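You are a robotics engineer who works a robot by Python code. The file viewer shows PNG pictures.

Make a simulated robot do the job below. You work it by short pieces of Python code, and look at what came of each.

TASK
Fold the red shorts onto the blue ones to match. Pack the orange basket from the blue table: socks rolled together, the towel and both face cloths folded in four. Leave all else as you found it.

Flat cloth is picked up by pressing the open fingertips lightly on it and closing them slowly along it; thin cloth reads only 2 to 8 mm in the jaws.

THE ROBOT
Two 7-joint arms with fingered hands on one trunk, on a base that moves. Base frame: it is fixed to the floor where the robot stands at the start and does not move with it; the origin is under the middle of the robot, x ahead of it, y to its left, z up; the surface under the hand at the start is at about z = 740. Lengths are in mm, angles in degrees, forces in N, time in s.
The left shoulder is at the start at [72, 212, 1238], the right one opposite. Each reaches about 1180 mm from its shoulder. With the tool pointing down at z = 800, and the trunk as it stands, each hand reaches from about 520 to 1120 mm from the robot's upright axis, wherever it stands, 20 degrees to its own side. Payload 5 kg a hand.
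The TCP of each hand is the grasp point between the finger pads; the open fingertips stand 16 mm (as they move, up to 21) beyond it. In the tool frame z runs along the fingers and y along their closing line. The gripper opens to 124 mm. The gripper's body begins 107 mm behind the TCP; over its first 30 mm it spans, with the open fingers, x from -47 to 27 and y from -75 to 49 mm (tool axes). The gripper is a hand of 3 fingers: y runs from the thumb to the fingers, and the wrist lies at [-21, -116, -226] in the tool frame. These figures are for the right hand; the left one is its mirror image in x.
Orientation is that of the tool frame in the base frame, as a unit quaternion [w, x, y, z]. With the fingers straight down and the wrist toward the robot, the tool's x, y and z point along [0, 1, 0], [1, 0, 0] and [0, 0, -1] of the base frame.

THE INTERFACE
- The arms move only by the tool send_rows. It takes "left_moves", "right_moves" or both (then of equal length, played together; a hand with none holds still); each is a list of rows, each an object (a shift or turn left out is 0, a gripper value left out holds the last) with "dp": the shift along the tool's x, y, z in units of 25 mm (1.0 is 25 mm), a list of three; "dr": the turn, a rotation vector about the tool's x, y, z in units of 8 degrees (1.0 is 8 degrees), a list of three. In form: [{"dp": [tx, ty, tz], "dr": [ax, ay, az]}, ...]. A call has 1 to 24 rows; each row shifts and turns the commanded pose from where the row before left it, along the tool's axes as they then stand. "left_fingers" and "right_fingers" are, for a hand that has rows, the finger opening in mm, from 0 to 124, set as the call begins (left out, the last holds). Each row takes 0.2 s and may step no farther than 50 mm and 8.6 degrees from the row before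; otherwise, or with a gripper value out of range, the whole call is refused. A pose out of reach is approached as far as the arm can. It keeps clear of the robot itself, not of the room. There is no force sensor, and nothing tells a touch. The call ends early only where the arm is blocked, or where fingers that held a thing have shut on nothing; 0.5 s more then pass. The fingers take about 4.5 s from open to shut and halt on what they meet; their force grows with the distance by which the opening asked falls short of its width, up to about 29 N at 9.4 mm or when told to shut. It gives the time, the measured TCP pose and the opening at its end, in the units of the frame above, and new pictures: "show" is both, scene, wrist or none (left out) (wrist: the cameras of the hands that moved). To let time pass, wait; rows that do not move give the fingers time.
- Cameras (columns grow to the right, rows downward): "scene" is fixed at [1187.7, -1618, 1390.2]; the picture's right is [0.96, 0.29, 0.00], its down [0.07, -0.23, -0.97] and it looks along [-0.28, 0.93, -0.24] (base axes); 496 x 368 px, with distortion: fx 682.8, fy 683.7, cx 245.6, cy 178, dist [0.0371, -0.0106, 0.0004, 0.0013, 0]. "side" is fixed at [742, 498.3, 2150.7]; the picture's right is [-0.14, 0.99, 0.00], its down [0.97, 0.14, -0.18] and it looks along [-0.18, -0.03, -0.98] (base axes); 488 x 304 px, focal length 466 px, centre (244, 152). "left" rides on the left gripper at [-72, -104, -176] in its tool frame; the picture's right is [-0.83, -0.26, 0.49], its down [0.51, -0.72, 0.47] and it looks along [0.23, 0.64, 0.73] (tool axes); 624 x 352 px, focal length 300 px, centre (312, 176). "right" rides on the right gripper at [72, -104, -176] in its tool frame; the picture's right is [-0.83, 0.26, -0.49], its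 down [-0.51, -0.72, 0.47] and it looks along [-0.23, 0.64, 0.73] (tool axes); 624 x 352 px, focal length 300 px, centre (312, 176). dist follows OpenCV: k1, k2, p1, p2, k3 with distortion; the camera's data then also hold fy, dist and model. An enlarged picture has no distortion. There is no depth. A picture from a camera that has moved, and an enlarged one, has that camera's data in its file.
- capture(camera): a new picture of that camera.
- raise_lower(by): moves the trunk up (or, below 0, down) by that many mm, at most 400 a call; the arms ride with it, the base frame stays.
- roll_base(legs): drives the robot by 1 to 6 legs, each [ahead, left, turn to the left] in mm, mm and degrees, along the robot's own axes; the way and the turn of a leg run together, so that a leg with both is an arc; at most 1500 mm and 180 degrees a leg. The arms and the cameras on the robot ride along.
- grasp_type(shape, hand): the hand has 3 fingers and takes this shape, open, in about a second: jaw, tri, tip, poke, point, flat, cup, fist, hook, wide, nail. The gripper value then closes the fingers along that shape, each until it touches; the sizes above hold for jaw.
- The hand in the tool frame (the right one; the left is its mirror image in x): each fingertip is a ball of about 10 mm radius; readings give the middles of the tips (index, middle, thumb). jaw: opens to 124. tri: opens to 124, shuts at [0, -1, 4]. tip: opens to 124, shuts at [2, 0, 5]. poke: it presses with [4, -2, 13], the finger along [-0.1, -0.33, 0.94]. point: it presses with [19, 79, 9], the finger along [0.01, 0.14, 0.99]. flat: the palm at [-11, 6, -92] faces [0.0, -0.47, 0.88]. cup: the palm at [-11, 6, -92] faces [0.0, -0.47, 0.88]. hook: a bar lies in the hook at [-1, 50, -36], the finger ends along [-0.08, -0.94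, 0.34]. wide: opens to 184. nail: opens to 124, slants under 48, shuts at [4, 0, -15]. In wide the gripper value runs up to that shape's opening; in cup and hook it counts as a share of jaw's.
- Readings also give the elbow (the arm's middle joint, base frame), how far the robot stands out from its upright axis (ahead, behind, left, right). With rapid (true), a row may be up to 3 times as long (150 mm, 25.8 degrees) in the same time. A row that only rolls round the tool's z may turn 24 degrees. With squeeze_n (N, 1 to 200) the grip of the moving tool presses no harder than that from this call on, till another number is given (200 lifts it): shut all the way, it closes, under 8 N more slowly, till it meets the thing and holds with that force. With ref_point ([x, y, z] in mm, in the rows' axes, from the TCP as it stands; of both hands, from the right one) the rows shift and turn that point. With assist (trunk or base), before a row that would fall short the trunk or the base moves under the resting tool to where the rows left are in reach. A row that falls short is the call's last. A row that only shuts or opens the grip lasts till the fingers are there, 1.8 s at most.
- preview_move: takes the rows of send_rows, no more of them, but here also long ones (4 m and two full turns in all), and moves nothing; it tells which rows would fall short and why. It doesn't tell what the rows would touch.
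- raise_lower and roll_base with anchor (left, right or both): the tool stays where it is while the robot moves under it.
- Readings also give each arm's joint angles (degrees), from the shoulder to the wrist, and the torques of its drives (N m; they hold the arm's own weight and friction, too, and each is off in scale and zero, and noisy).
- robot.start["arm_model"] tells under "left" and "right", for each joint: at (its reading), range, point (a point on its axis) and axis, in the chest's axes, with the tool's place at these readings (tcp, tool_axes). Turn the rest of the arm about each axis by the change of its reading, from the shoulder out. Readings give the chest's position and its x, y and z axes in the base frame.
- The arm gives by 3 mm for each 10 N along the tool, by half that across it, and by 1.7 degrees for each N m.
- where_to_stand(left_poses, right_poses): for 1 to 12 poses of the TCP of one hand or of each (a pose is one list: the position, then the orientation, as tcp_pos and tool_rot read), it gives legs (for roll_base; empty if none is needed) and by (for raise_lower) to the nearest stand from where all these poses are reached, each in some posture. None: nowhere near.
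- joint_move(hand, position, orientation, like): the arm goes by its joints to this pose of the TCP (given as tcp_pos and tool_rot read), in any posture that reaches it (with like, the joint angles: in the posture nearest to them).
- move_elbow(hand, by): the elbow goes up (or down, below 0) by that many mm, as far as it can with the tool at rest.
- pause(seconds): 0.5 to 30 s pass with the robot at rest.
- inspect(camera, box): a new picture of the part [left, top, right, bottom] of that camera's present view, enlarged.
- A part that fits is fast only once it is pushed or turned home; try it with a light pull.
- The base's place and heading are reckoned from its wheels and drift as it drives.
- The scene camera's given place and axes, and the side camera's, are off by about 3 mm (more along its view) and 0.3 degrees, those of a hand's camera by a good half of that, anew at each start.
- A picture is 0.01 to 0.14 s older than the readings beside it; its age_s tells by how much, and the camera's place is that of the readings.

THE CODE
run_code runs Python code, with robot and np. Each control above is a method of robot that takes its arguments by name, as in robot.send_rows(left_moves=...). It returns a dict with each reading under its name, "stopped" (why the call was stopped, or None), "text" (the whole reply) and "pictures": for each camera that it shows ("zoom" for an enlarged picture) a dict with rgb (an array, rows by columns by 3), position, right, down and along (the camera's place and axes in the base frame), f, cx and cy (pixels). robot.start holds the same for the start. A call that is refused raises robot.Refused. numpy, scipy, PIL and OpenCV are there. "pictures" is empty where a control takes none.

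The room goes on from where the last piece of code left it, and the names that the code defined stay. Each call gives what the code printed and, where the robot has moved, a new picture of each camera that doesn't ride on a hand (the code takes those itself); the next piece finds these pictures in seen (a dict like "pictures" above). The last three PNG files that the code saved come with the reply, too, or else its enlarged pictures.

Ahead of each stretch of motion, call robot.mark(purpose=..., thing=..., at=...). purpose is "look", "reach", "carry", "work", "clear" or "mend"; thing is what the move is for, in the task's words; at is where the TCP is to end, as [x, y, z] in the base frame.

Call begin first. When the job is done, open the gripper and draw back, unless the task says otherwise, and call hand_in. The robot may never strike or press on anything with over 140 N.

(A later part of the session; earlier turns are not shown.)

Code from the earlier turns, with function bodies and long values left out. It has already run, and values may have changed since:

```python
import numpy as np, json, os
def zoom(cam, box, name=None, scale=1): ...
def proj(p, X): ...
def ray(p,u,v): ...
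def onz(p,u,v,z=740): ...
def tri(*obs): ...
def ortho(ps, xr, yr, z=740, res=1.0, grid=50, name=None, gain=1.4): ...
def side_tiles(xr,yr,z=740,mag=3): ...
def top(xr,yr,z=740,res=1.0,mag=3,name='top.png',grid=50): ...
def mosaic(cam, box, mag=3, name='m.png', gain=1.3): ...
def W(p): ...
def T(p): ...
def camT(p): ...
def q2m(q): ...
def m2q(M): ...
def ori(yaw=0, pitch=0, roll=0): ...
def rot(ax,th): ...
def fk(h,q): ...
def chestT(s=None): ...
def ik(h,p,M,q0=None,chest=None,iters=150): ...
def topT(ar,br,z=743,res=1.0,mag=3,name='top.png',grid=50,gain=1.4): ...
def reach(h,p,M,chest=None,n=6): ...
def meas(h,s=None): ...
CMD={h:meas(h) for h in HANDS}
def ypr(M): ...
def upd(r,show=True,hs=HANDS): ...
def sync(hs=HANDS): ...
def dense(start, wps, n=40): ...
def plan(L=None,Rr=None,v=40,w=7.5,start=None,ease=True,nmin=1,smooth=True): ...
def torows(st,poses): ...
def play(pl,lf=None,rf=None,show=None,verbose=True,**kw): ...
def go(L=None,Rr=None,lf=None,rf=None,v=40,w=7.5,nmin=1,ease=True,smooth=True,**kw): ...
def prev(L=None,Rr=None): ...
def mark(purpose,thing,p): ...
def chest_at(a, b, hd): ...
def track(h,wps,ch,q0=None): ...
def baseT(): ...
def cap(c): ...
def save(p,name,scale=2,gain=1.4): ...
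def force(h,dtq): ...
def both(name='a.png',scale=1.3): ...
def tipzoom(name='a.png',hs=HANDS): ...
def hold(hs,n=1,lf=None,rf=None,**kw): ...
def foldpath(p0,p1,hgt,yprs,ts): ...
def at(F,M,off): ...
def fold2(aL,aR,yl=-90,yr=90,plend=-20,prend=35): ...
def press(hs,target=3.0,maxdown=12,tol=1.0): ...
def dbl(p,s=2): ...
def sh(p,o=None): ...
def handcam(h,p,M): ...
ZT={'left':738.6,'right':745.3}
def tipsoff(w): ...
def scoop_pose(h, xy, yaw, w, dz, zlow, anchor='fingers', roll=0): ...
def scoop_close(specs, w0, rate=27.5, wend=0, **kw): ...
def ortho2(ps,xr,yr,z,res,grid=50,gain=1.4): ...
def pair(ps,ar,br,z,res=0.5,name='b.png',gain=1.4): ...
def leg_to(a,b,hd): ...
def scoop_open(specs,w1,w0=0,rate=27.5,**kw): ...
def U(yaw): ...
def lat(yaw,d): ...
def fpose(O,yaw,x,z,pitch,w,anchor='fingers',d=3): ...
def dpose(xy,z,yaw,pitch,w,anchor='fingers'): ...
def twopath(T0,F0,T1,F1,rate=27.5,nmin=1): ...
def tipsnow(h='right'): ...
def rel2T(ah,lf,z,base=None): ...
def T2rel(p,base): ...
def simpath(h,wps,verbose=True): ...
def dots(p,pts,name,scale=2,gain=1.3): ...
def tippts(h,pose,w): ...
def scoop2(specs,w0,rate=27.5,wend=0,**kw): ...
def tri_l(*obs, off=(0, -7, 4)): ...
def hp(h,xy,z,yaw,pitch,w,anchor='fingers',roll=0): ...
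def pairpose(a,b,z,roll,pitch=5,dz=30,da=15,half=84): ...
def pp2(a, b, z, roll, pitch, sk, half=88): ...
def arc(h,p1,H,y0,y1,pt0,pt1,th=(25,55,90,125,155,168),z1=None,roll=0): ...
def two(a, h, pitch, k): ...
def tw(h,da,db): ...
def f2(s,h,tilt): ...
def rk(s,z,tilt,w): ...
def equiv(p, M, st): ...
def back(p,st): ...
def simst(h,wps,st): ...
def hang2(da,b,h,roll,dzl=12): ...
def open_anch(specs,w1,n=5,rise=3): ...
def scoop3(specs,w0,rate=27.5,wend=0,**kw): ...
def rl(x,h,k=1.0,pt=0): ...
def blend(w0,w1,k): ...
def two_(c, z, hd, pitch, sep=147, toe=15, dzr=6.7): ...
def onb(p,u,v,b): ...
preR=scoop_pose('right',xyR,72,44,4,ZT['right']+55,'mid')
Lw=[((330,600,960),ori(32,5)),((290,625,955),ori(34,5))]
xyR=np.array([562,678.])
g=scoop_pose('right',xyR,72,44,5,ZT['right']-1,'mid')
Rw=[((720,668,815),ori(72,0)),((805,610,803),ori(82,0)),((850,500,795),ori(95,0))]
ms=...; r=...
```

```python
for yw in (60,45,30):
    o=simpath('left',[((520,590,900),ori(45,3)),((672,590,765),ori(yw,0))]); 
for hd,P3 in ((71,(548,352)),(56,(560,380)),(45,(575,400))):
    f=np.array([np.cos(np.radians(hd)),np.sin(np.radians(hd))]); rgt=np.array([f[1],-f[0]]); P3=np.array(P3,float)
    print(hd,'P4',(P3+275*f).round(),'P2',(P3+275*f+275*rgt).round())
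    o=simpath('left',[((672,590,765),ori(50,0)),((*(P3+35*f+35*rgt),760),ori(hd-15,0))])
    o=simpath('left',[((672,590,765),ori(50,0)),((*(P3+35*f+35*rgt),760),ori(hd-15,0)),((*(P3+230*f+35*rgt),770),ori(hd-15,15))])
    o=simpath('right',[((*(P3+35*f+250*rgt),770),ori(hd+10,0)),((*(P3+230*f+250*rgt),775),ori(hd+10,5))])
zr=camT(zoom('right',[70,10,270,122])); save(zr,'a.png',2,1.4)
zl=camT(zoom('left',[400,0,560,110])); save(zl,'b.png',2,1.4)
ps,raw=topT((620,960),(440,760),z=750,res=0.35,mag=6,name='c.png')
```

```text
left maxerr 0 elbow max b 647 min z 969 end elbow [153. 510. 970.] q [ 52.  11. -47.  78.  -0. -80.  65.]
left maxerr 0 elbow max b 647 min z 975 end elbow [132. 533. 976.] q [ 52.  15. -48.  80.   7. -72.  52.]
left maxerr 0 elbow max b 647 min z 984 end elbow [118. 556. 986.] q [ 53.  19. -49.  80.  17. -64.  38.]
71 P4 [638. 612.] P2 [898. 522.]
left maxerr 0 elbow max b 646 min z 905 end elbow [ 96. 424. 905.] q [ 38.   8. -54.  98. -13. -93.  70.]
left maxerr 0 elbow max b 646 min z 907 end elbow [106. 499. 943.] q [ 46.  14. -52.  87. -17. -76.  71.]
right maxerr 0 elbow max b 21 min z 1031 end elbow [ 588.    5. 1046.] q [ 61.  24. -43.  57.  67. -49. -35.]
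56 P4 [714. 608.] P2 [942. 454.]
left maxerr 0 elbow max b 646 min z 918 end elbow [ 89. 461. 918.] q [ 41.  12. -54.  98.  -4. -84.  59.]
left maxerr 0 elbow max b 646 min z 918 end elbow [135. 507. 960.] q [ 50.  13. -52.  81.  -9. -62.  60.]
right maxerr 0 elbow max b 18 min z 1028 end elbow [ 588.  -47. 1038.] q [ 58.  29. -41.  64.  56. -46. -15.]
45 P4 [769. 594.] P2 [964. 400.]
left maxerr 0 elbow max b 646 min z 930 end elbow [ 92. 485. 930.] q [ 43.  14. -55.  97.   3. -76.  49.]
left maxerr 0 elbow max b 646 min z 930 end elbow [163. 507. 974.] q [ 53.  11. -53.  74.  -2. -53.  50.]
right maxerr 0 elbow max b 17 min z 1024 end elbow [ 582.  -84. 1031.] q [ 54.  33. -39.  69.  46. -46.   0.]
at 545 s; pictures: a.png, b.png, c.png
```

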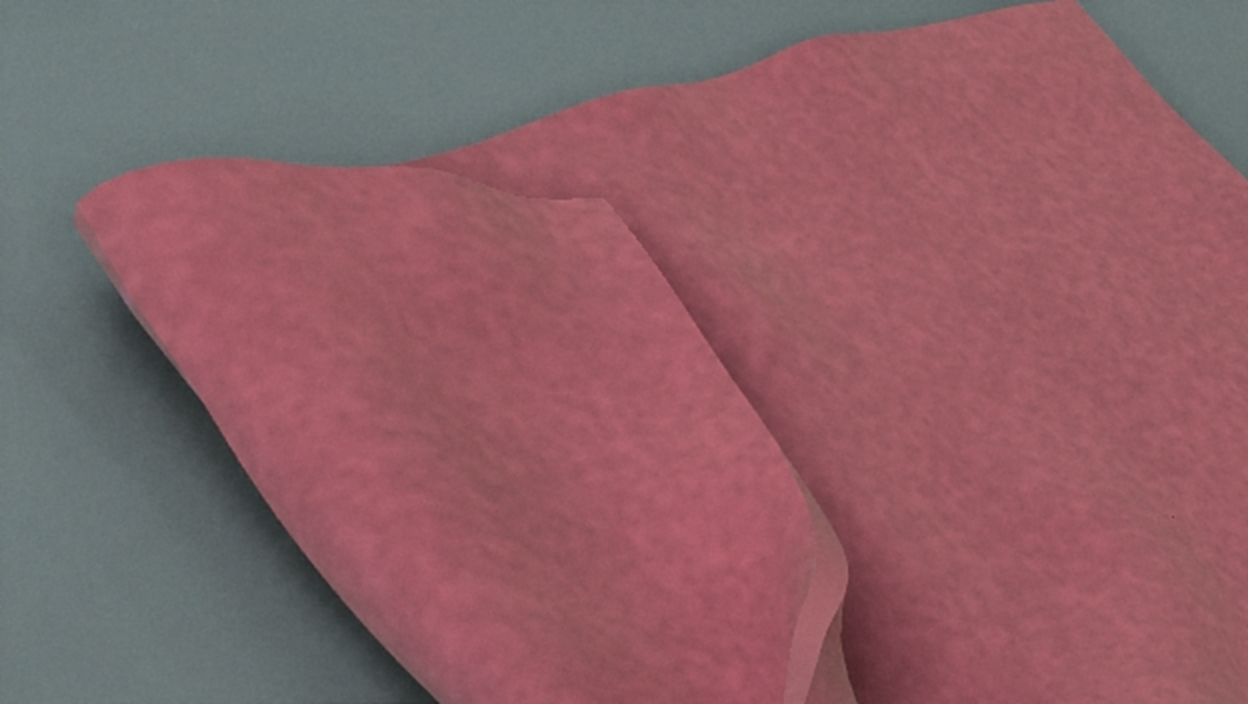

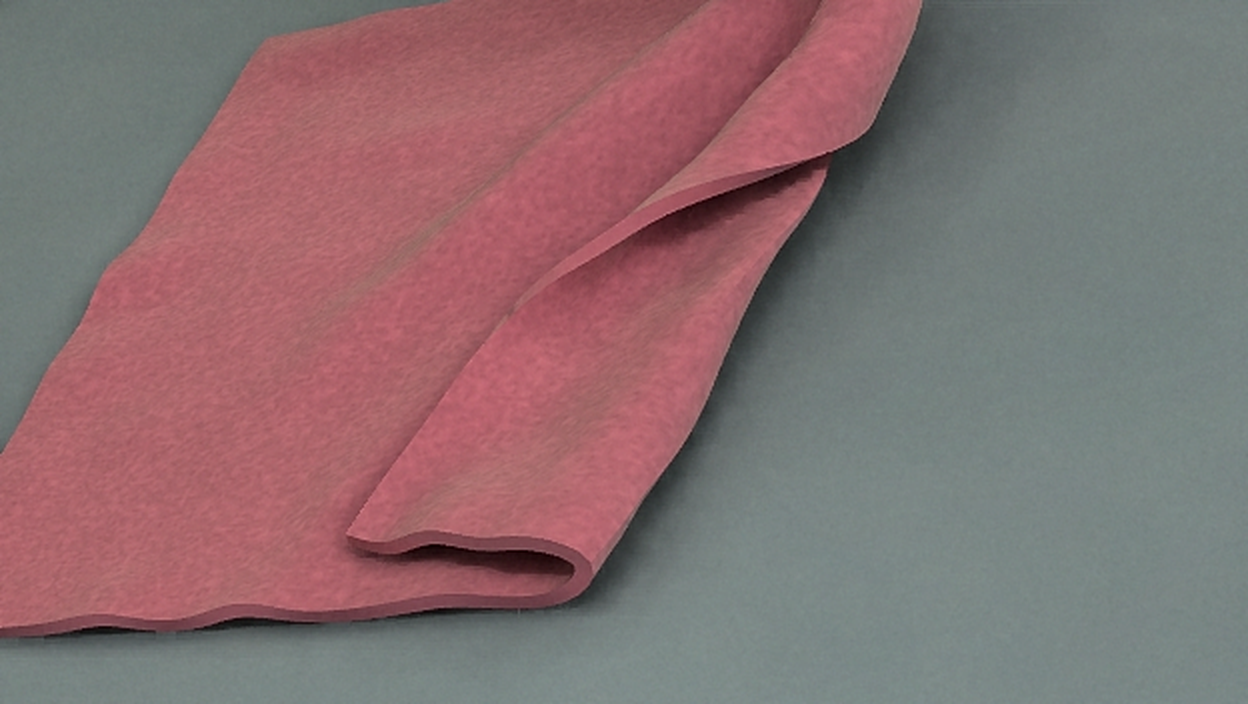

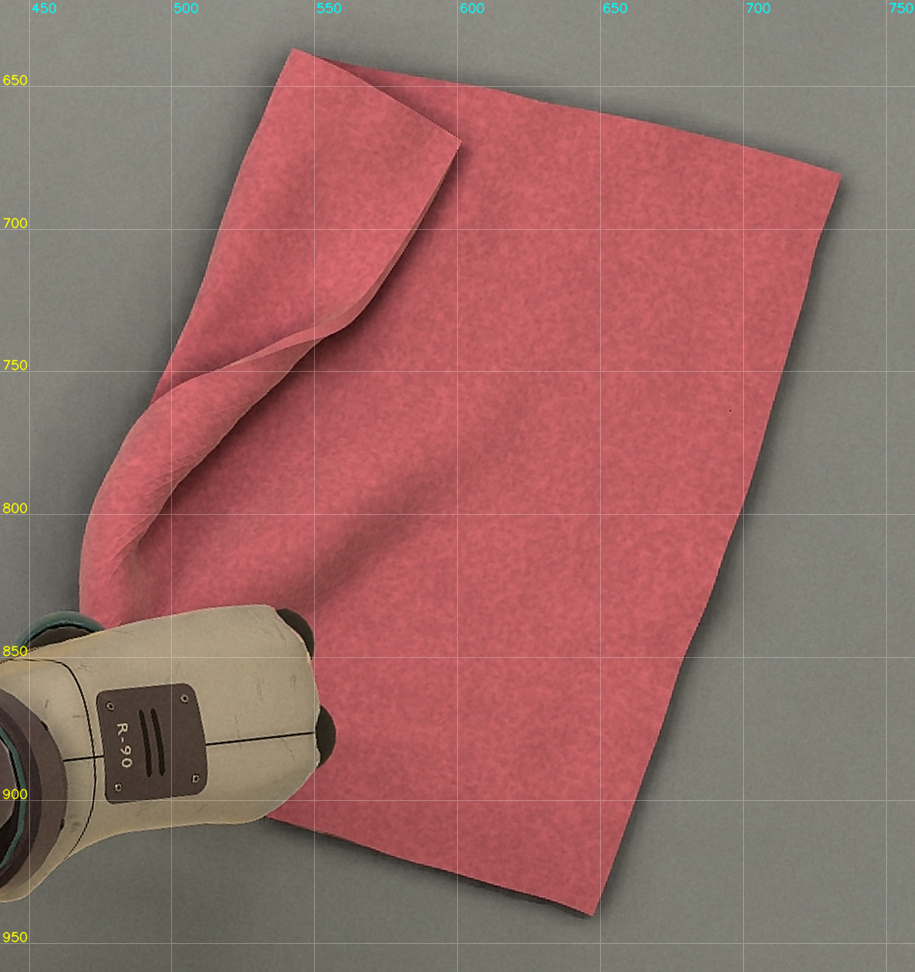

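```python
xyL=np.array([670-14,545+13.])
preL=scoop_pose('left',xyL,54,46,-1,ZT['left']+55,'thumb')
Lw=[((480,600,900),ori(42,3)),preL]
r=prev(Lw)
if 'short' not in r['text']:
    mark('reach','pink face cloth',preL[0]-[0,0,47])
    r=go(L=Lw,lf=46,v=38)
    l,rr=both('a.png',1.5)
    pair([l,rr],[600,800],[480,680],[ZT['left']+16,ZT['right']+16],0.28,'b.png')
    print(tippts('left',preL,46).round())
```

```text
every row is in reach
left fingertips at the last pose, as now bent (base frame): [[548.0, 748.0, 804.0], [525.0, 758.0, 804.0], [514.0, 691.0, 804.0]]
L p=[676.3 585.1 809.1] ypr=[53.9  0.4 -0. ] err=[ 0.4 -0.4  0.7] w=45.0 tips=[[-9.3, 33.4, 4.9], [16.4, 31.7, 5.3], [-0.5, -34.1, 4.6]] elb=[151. 523. 980.]
t 548.2 stopped: None
[[702. 607. 804.]
 [682. 621. 804.]
 [656. 558. 805.]]
at 548 s; pictures: scene, side, a.png, b.png
```

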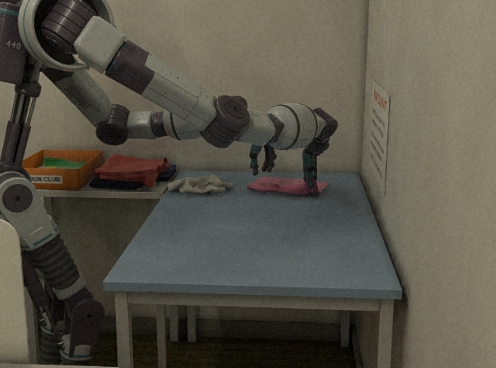

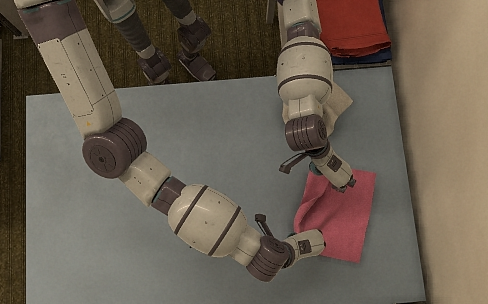

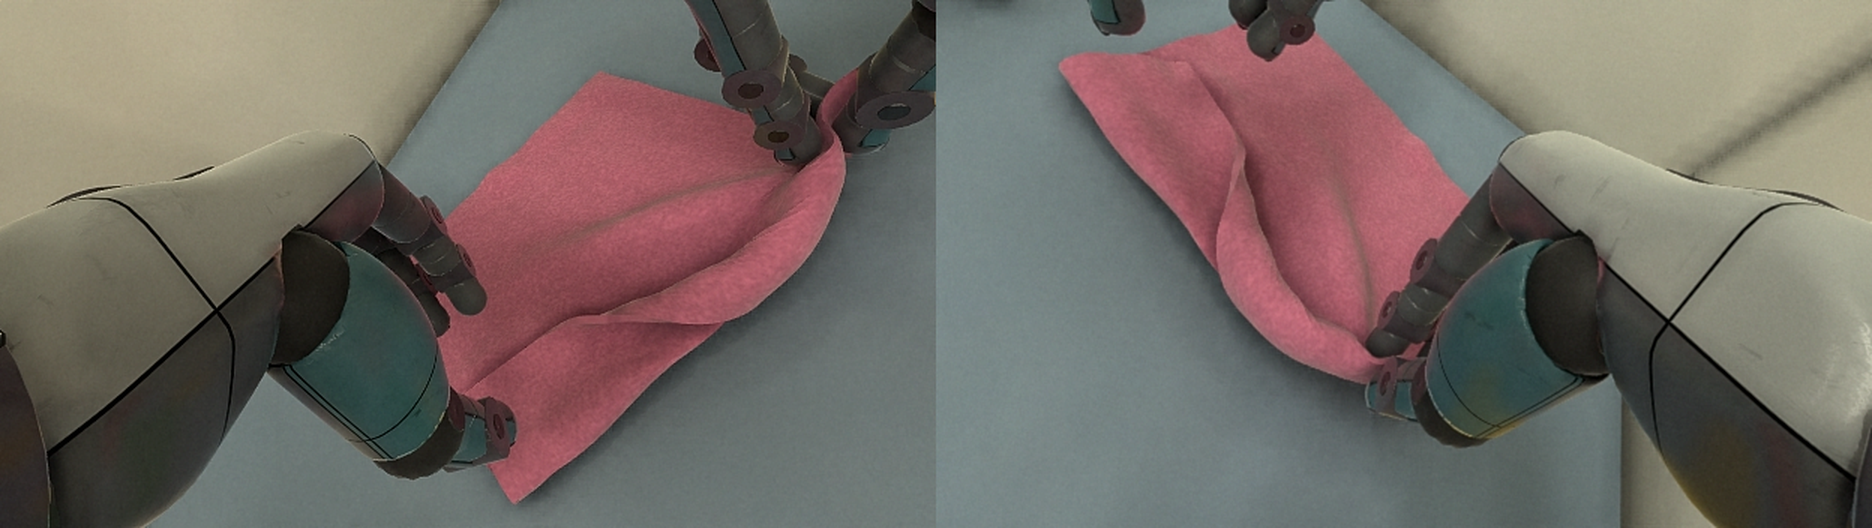

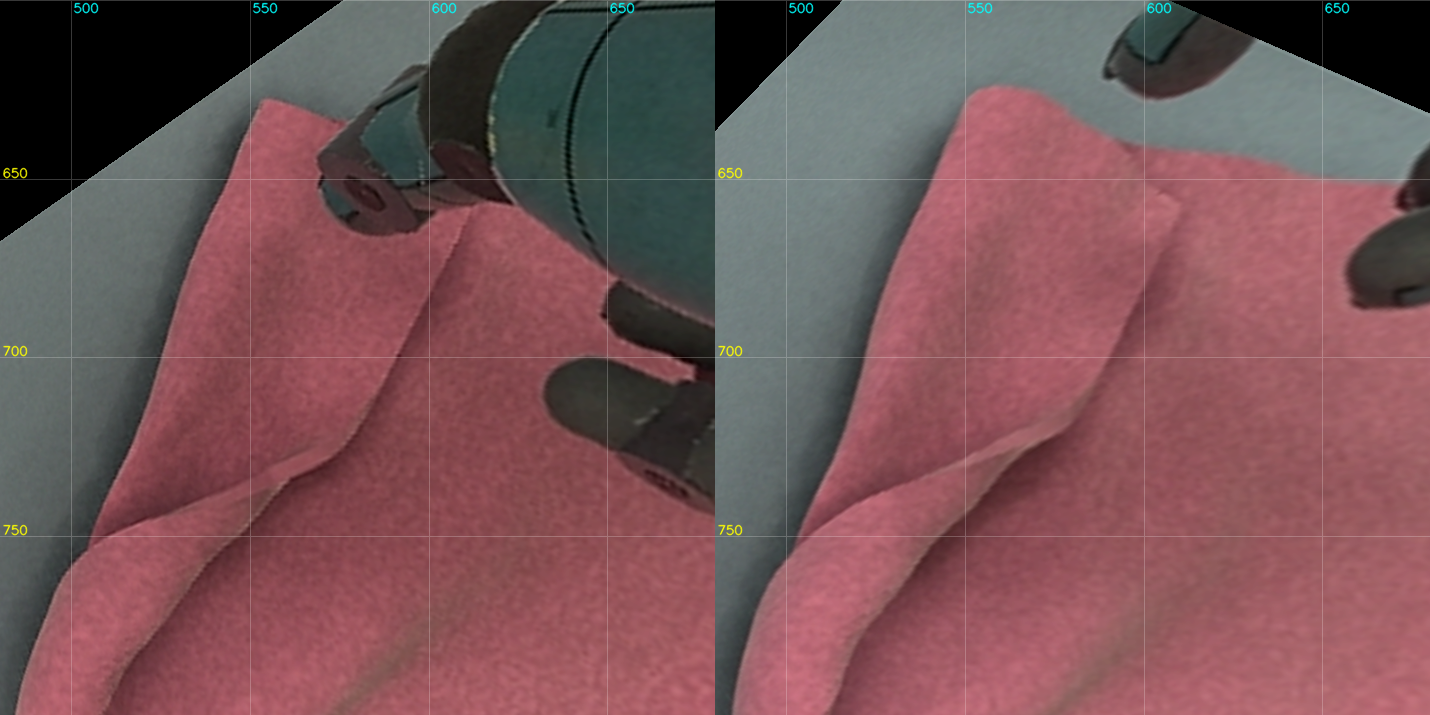

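```python
xyL=np.array([660,558.])
g=scoop_pose('left',xyL,55,46,-2,ZT['left']+5.5,'thumb')
r=go(L=[g],v=16)
rr=cap('right'); zr=camT(zoom('right',[70,0,270,112])); save(zr,'b.png',1.6,1.4)
r=scoop2({'left':dict(xy=xyL,yaw=55,dz=-2,dz1=-1,zlow=ZT['left']+5.5,zlow1=ZT['left']+8,anchor='thumb')},46,verbose=False)
r=hold(['left'],1,lf=0)
p=meas('left')[0]
mark('work','pink face cloth',(600,400,770))
r=go(L=[((p[0]-10,p[1]-22,ZT['left']+56),ori(54,0))],v=16)
l,rr=both('a.png',1.5)
ms=camT(mosaic('scene',[225,155,335,215],6,None,1.5)); save(ms,'c.png',1.8,1.8)
```

```text
L p=[679.4 585.  759.6] ypr=[54.6 -0.5  0. ] err=[-0.1 -0.9  0.3] w=45.0 tips=[[-9.3, 33.4, 4.9], [16.4, 31.7, 5.3], [-0.5, -34.1, 4.6]] elb=[153. 513. 972.]
t 549.6 stopped: None
L p=[665.9 565.6 761.8] ypr=[55.1  1.3 -0.1] err=[-0.4 -1.3  0.4] w=0.0 tips=[[-11.0, 5.0, 5.5], [14.5, 3.0, 2.4], [-0.4, -13.1, 4.9]] elb=[138. 507. 961.]
t 552.5 stopped: None
L p=[656.  542.6 794.8] ypr=[53.9  0.2 -0.1] err=[ 0.1 -1.   0.2] w=0.0 tips=[[-11.0, 5.0, 5.5], [14.5, 3.0, 2.4], [-0.4, -13.1, 4.9]] elb=[133. 511. 962.]
t 553.7 stopped: None
at 554 s; pictures: scene, side, b.png, a.png, c.png
```

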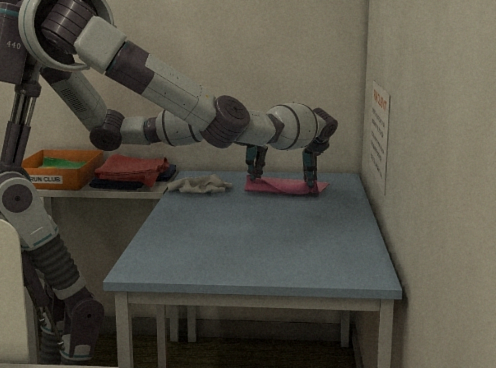

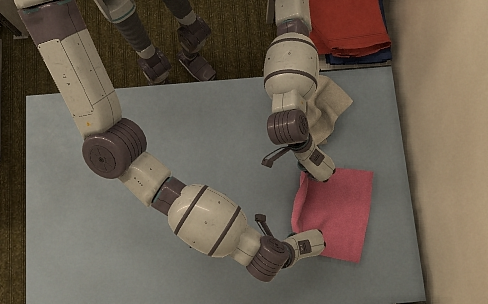

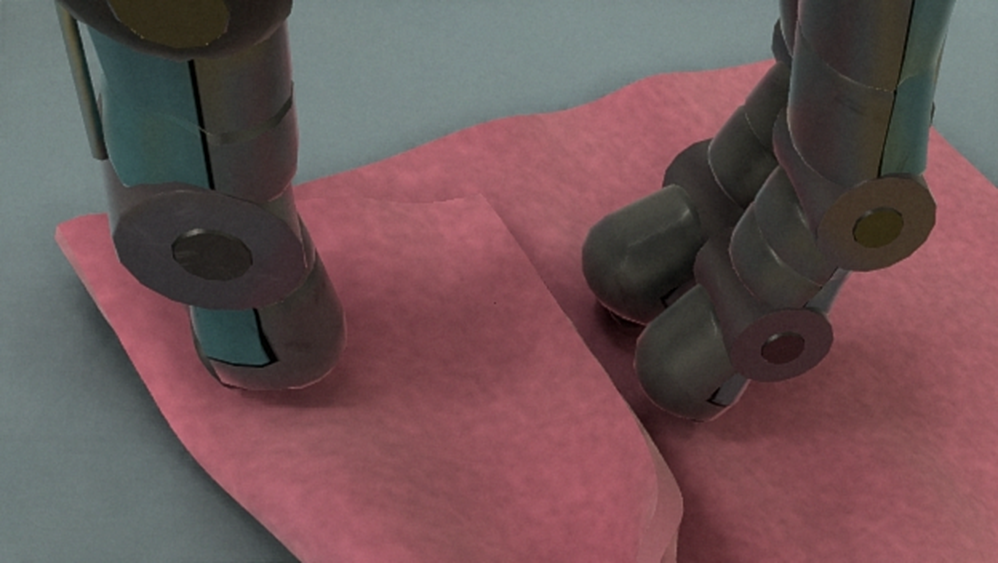

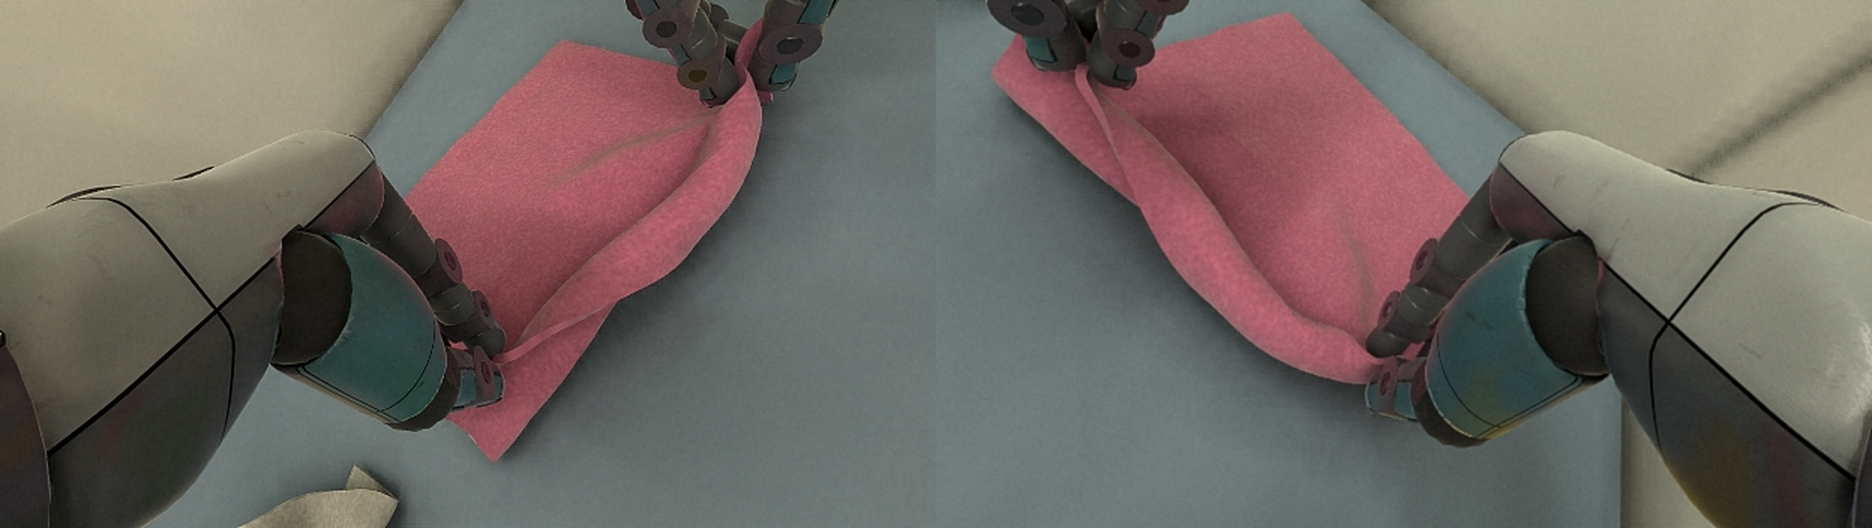

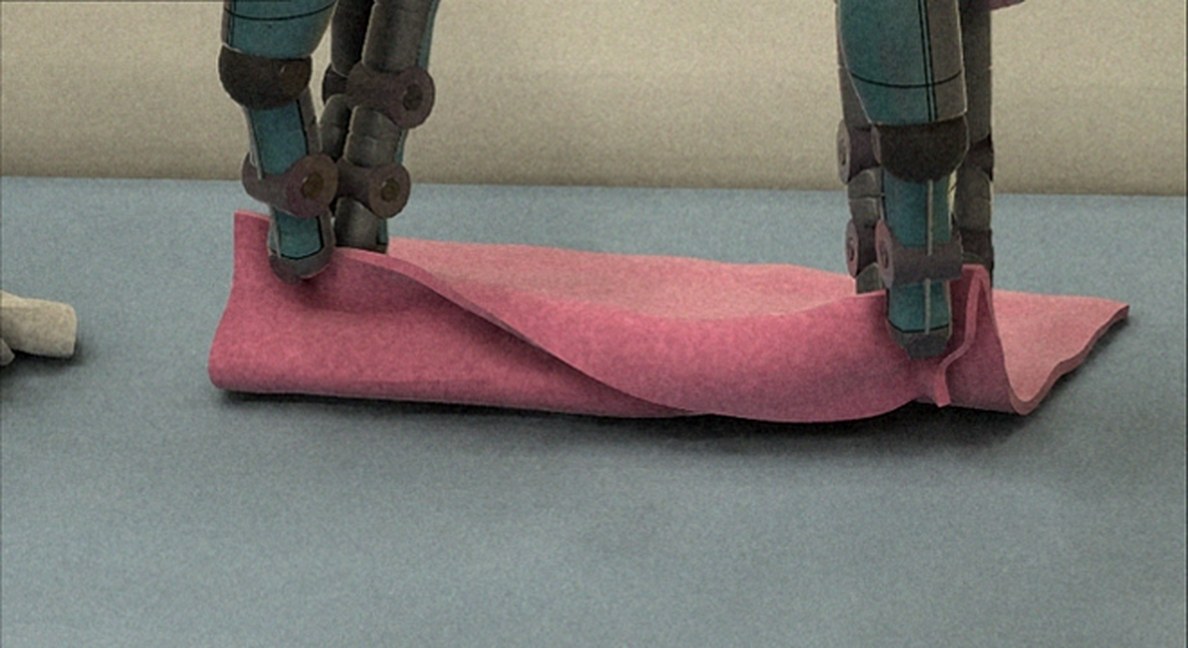

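```python
Lw=[((622,492,ZT['left']+48),ori(52,-4)),((603,440,ZT['left']+30),ori(48,-10)),((584,394,ZT['left']+22),ori(44,-12))]
Rw=[((840,455,ZT['right']+42),ori(84,0)),((820,375,ZT['right']+28),ori(74,-3)),((794,300,ZT['right']+22),ori(66,-5))]
r=prev(Lw,Rw)
if 'short' not in r['text']:
    r=go(L=Lw,Rr=Rw,v=24)
    l,rr=both('a.png',1.5)
    ps,raw=topT((520,980),(200,680),z=748,res=0.5,mag=4,name='b.png')
    ms=camT(mosaic('scene',[205,165,345,235],6,None,1.5)); save(ms,'c.png',1.6,1.8)
```

```text
every row is in reach
left fingertips at the last pose, as now bent (base frame): [[490.0, 512.0, 754.0], [469.0, 525.0, 757.0], [473.0, 503.0, 759.0]]
right fingertips at the last pose, as now bent (base frame): [[697.0, 478.0, 760.0], [722.0, 471.0, 763.0], [702.0, 457.0, 764.0]]
L p=[583.9 393.5 760.4] ypr=[ 43.8 -12.2  -0. ] err=[-0.1 -0.5 -0.2] w=0.0 tips=[[-11.0, 5.0, 5.5], [14.5, 3.0, 2.4], [-0.4, -13.1, 4.9]] elb=[100. 474. 927.]
R p=[792.5 301.  766.5] ypr=[66.1 -4.8 -0. ] err=[-1.5  1.  -0.8] w=0.0 tips=[[10.1, 4.8, 5.9], [-15.9, 3.4, 3.7], [-0.2, -14.2, 4.2]] elb=[ 569. -188. 1040.]
t 556.4 stopped: None
at 556 s; pictures: scene, side, a.png, b.png, c.png
```

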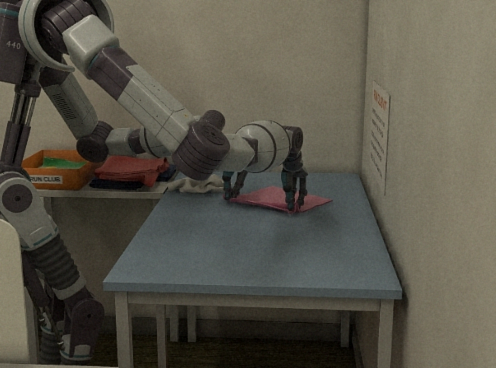

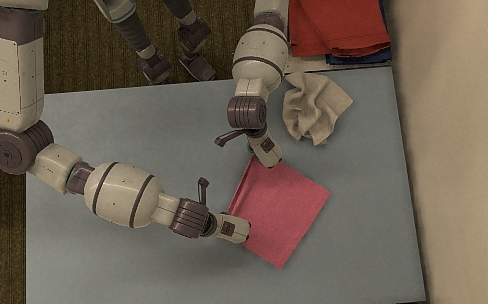

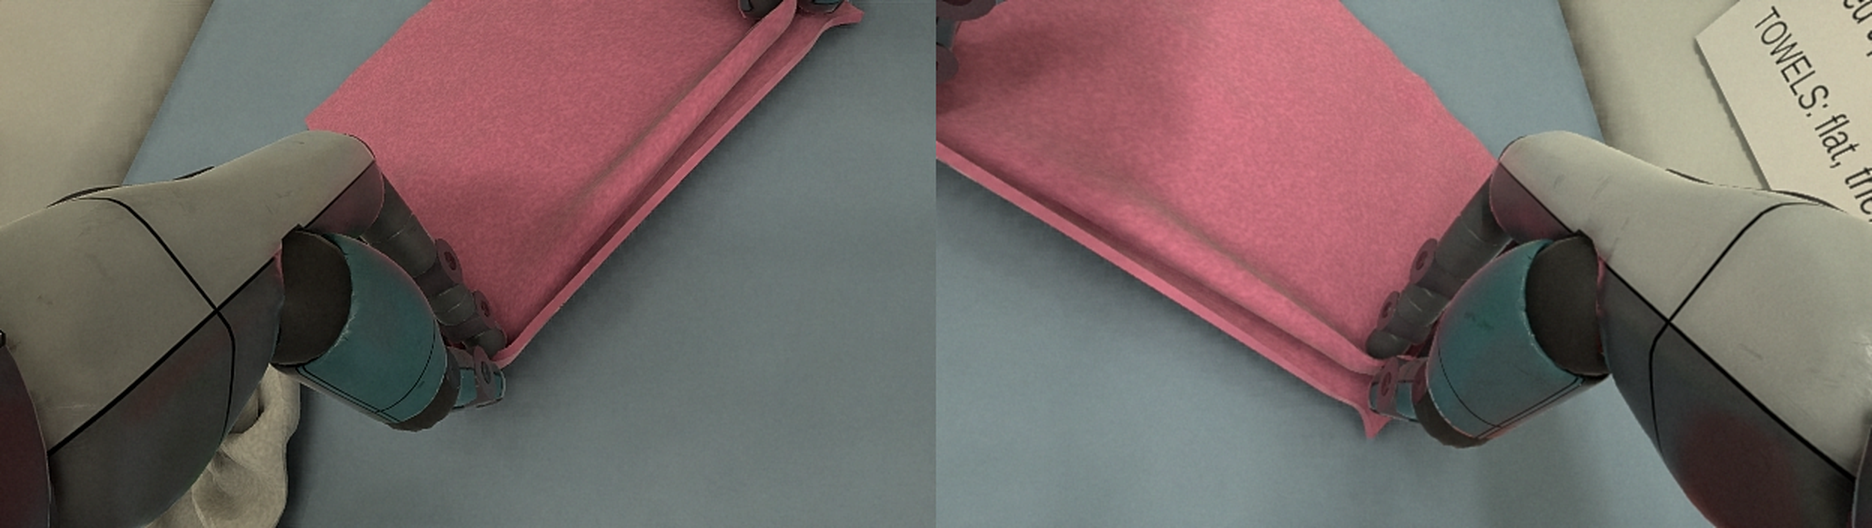

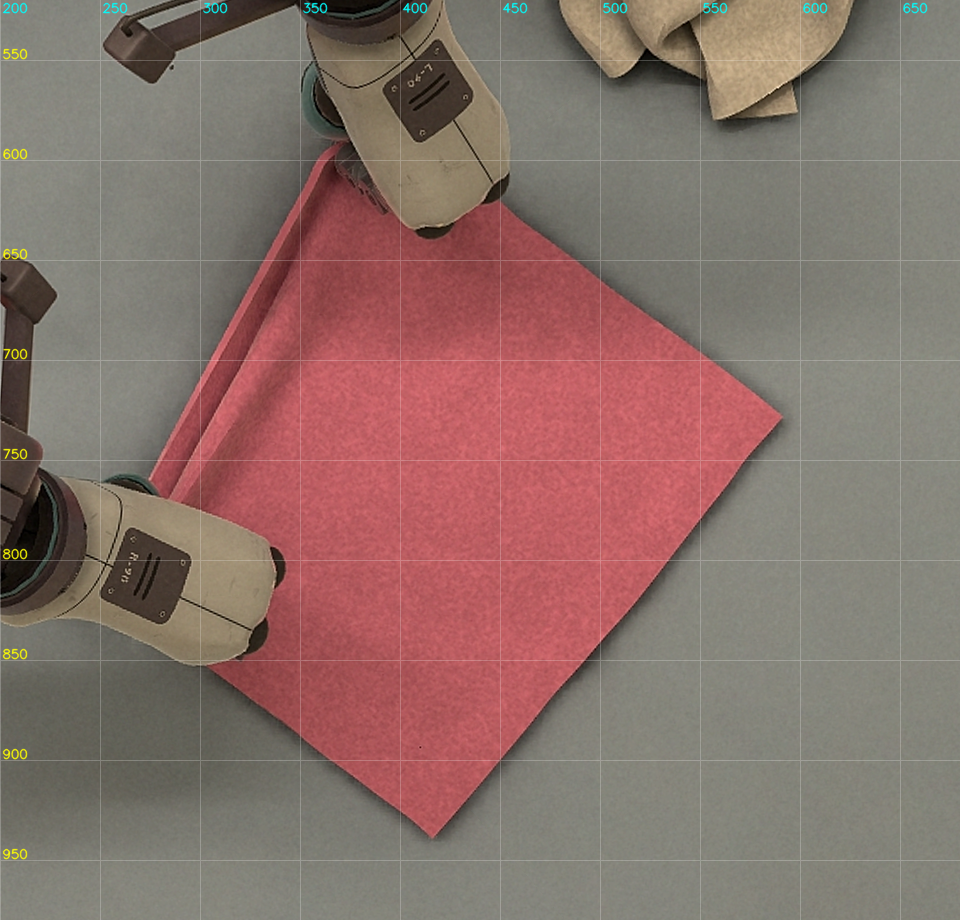

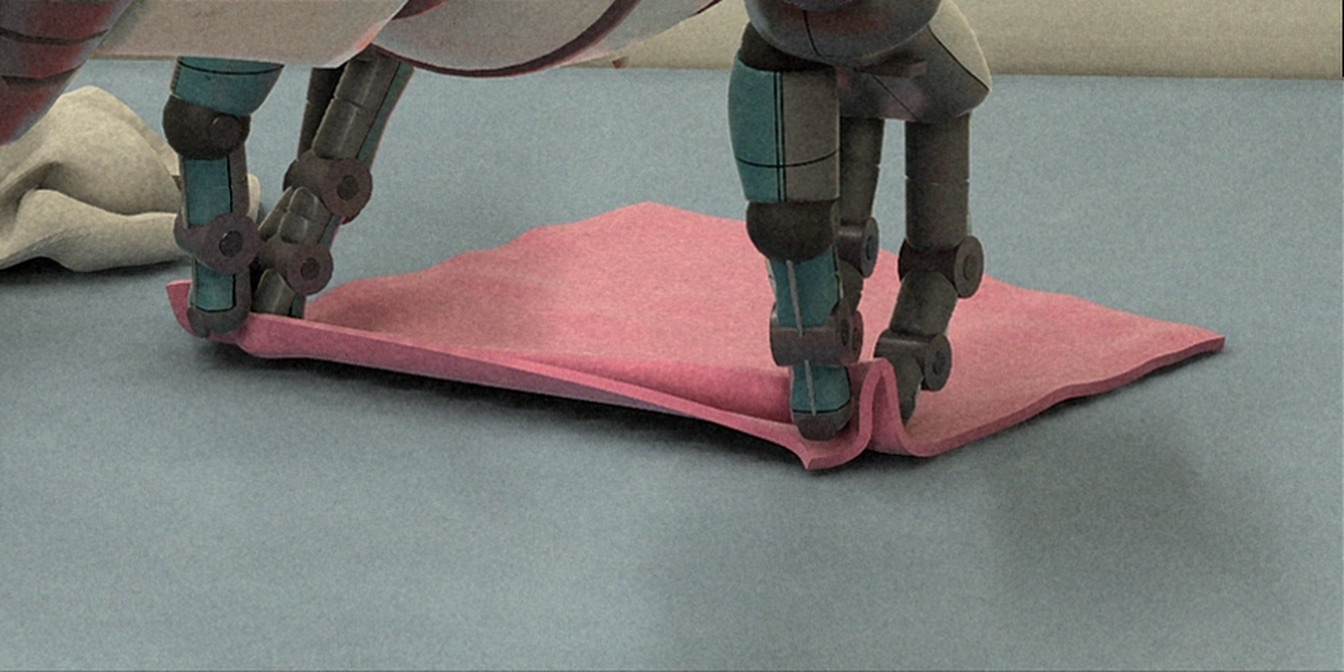

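```python
print('P4 left told',onz(l,307/1.5,124/1.5,ZT['left']+4))
f_=np.array([0.640,0.768]); rg=np.array([0.768,-0.640])
pL0=CMD['left'][0][:2].copy(); pR0=CMD['right'][0][:2].copy()
def fl(x,h,pt,yw=40): return ((*(pL0+(x+113)*f_),ZT['left']+h),ori(yw,pt))
def fr(x,h,pt,yw=62): return ((*(pR0+(x+48)*f_),ZT['right']+h),ori(yw,pt))
Lw=[fl(-88,72,-8,42),fl(-45,120,-3),fl(-3,138,0),fl(40,111,-3),fl(80,69,-9),fl(108,30,-14)]
Rw=[fr(-39,45,-3,65),fr(-22,72,0),fr(-3,86,2),fr(18,69,3),fr(35,47,3),fr(44,33,2)]
r=prev(Lw[1::2],Rw[1::2])
if 'short' not in r['text']:
    mark('work','pink face cloth',Lw[-1][0])
    r=go(L=Lw,Rr=Rw,v=24)
    l,rr=both('a.png',1.5)
    ps,raw=topT((600,980),(280,640),z=750,res=0.4,mag=5,name='b.png')
    ms=camT(mosaic('scene',[215,165,345,235],6,None,1.5)); save(ms,'c.png',1.6,1.8)
```

```text
P4 left told [712.2 596.6 742.6]
every row is in reach
left fingertips at the last pose, as now bent (base frame): [[590.0, 709.0, 761.0], [569.0, 723.0, 765.0], [573.0, 700.0, 767.0]]
right fingertips at the last pose, as now bent (base frame): [[739.0, 561.0, 772.0], [764.0, 553.0, 774.0], [744.0, 540.0, 773.0]]
L p=[725.4 562.2 769.4] ypr=[ 39.8 -14.3   0. ] err=[-0.1 -1.5  0.8] w=0.0 tips=[[-11.0, 5.0, 5.5], [14.5, 3.0, 2.4], [-0.4, -13.1, 4.9]] elb=[ 226.  508. 1020.]
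R p=[852.  371.4 777.4] ypr=[61.9  2.3 -0.2] err=[-0.9  0.7 -0.9] w=0.0 tips=[[9.6, 6.0, 5.9], [-15.7, 5.5, 5.1], [-0.2, -14.2, 4.2]] elb=[ 576. -123. 1030.]
t 559.8 stopped: None
at 563 s; pictures: scene, side, a.png, b.png, c.png
```

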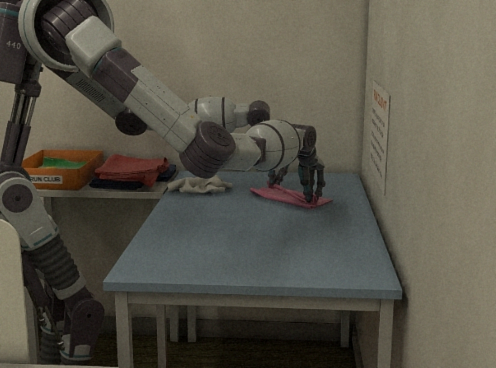

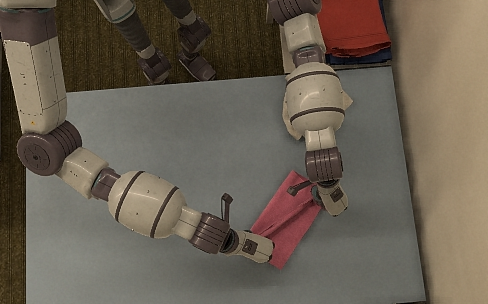

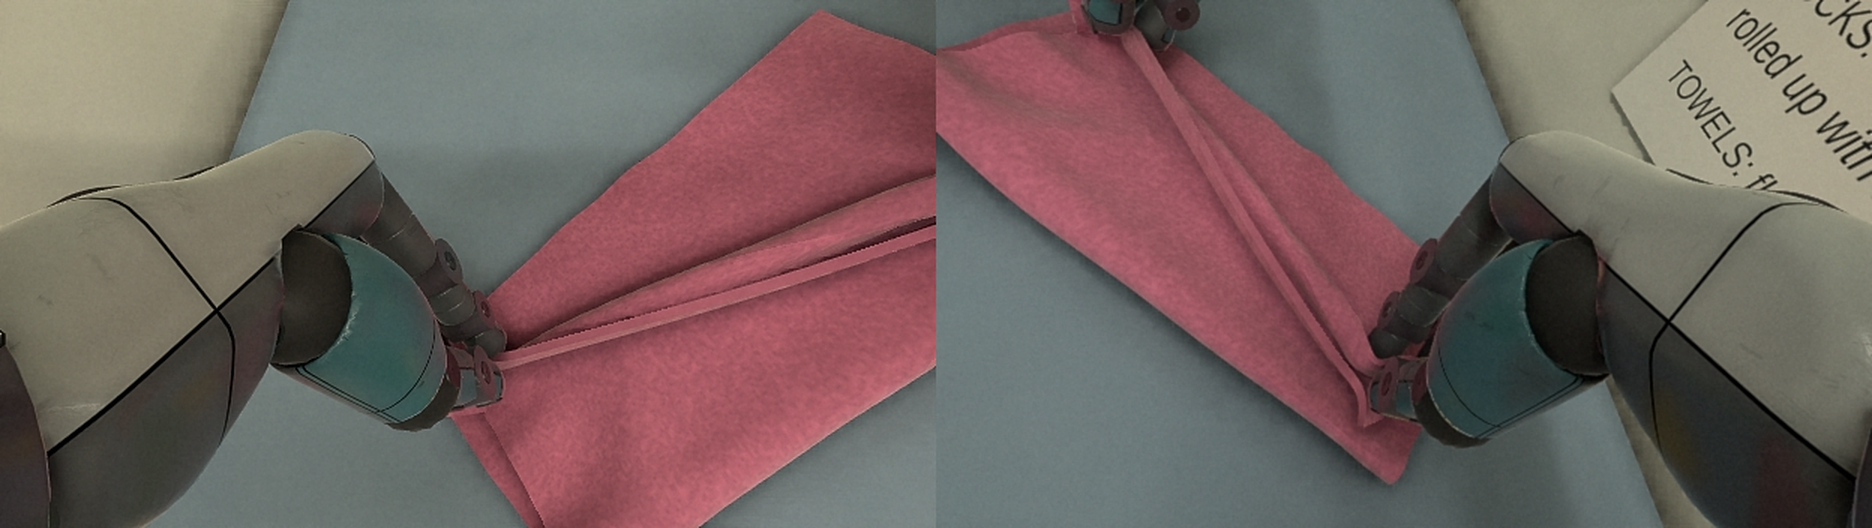

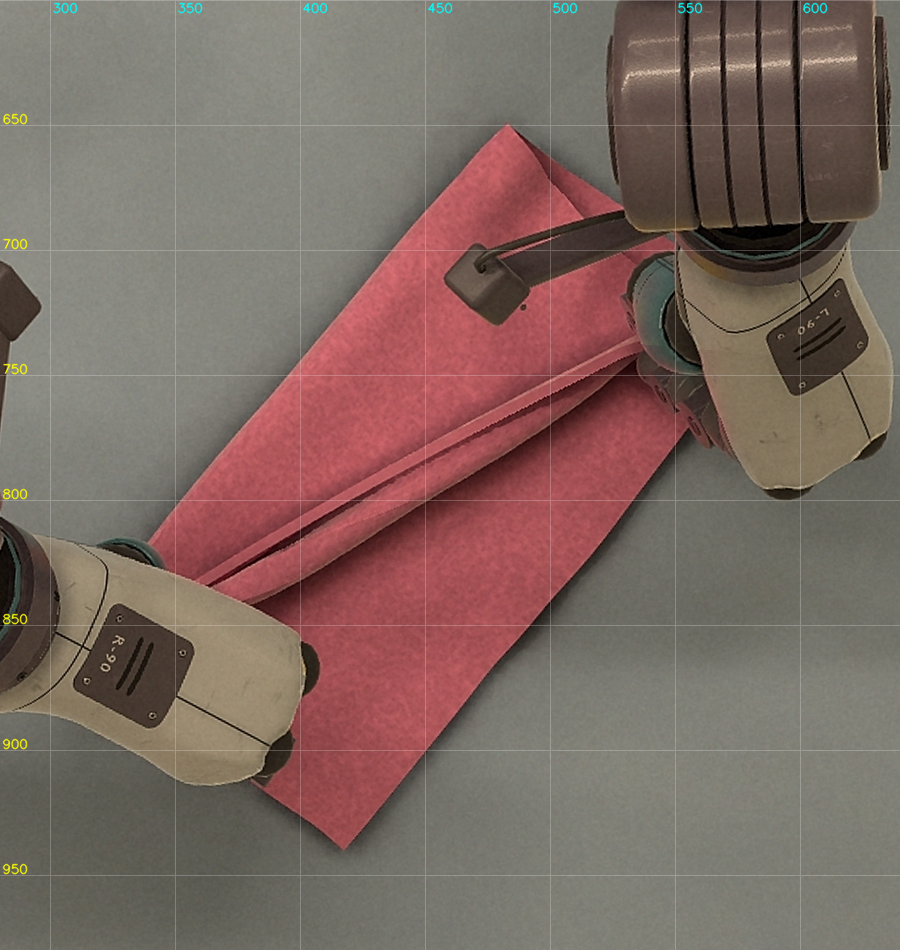

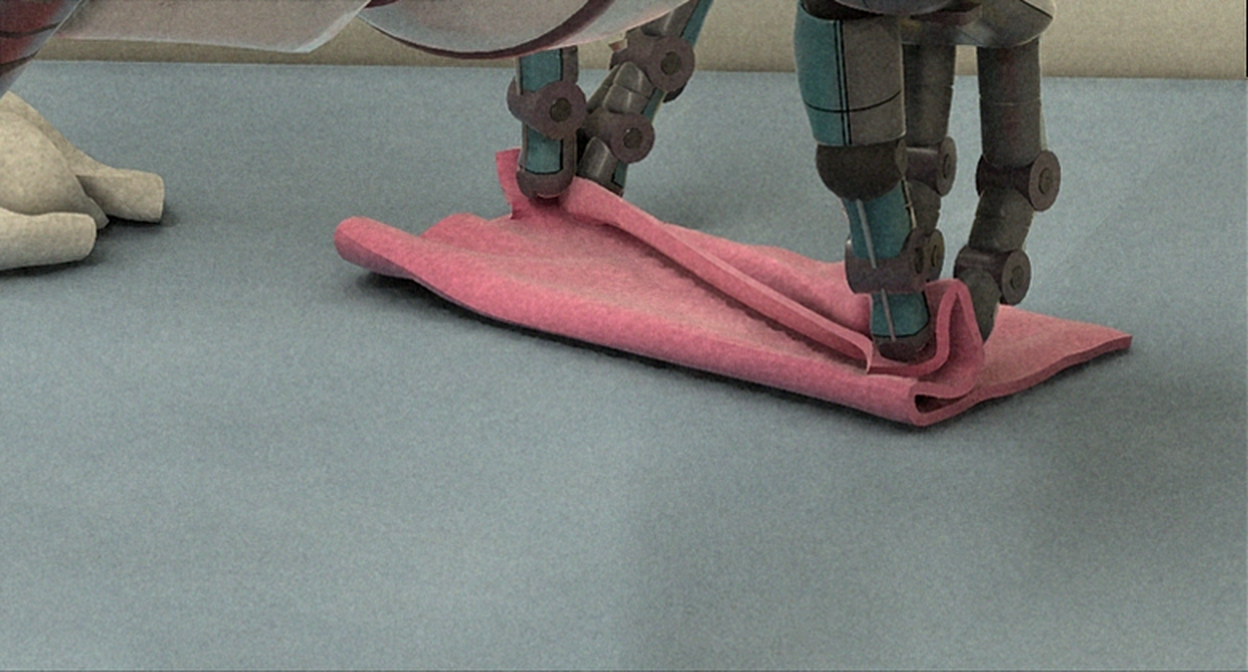

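```python
mark('clear','pink face cloth',np.r_[CMD['right'][0][:2],810])
p=CMD['right'][0]
r=go(Rr=[((p[0],p[1],p[2]+10),ori(58,4)),((*(p[:2]-4*f_),p[2]+34),ori(55,10))],rf=36,v=7,nmin=6)
l,rr=both('a.png',1.5)
ms=camT(mosaic('scene',[235,165,345,225],6,None,1.5)); save(ms,'c.png',1.9,1.8)
```

```text
R p=[849.8 367.7 810.8] ypr=[55.   9.8  0. ] err=[-0.5  0.1 -1.5] w=37.5 tips=[[7.9, 27.3, 4.4], [-16.4, 27.8, 4.7], [-0.3, -29.3, 3.5]] elb=[ 559. -154. 1017.]
t 564.4 stopped: None
at 564 s; pictures: scene, side, a.png, c.png
```

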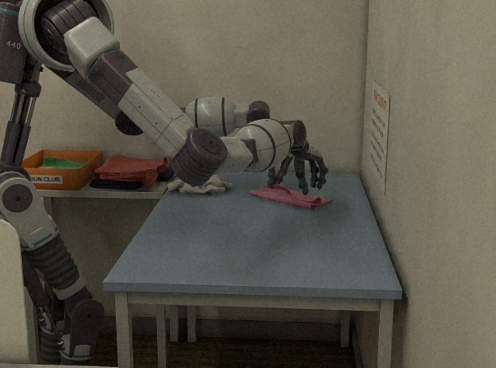

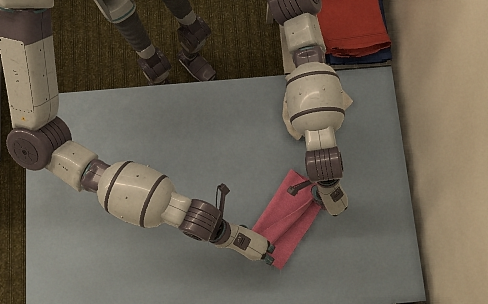

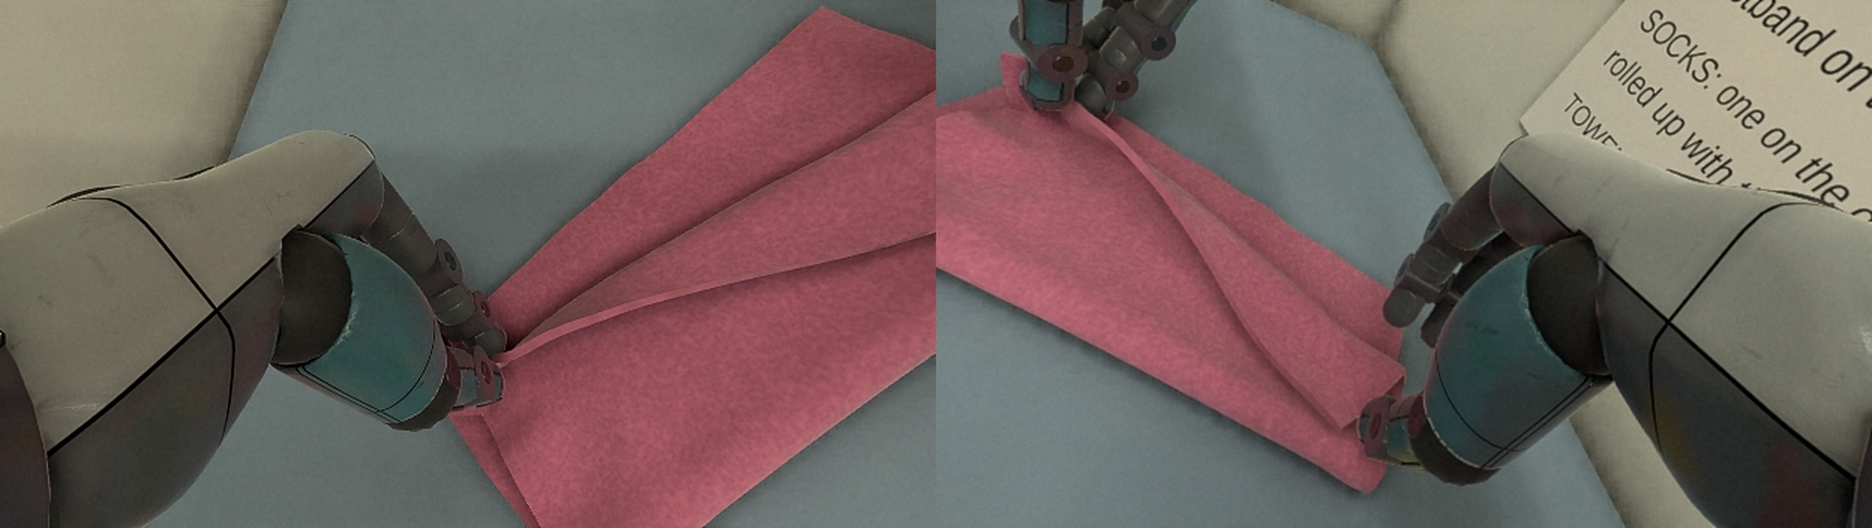

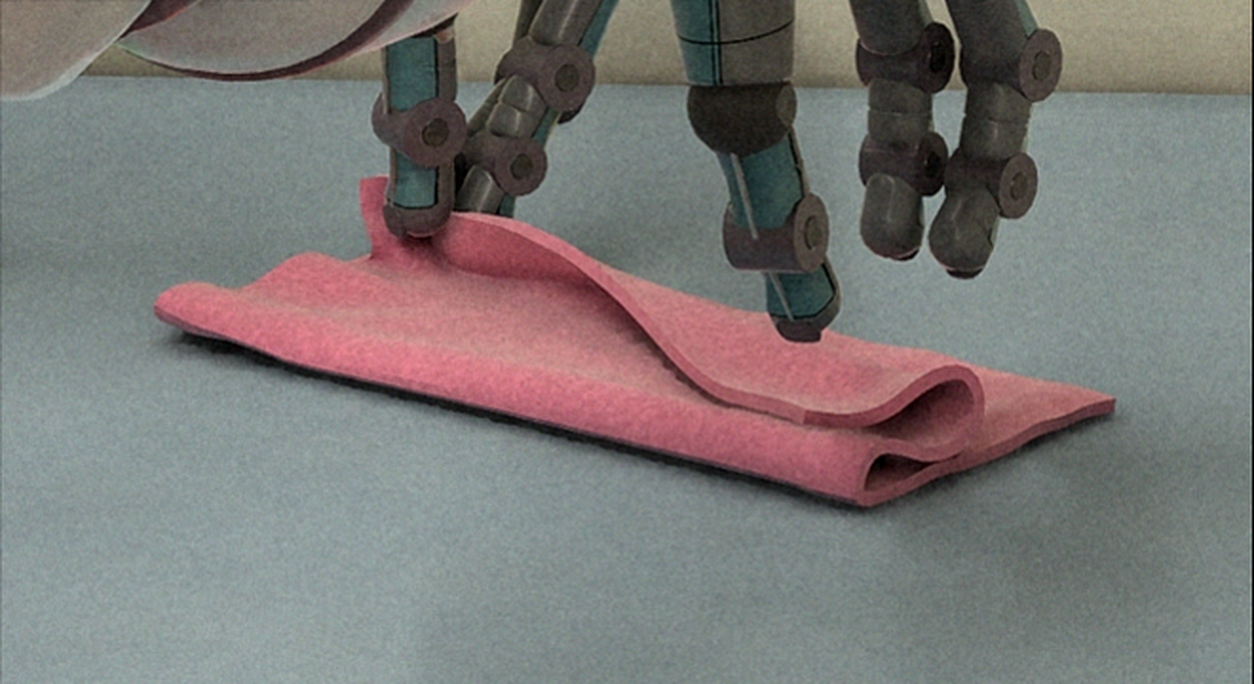

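```python
pair([l,rr],[680,960],[280,600],[ZT['left']+14,ZT['right']+14],0.4,'b.png')
print(tippts('right',CMD['right'],37).round())
```

```text
[[860. 396. 812.]
 [880. 382. 812.]
 [834. 344. 804.]]
at 564 s; pictures: b.png
```

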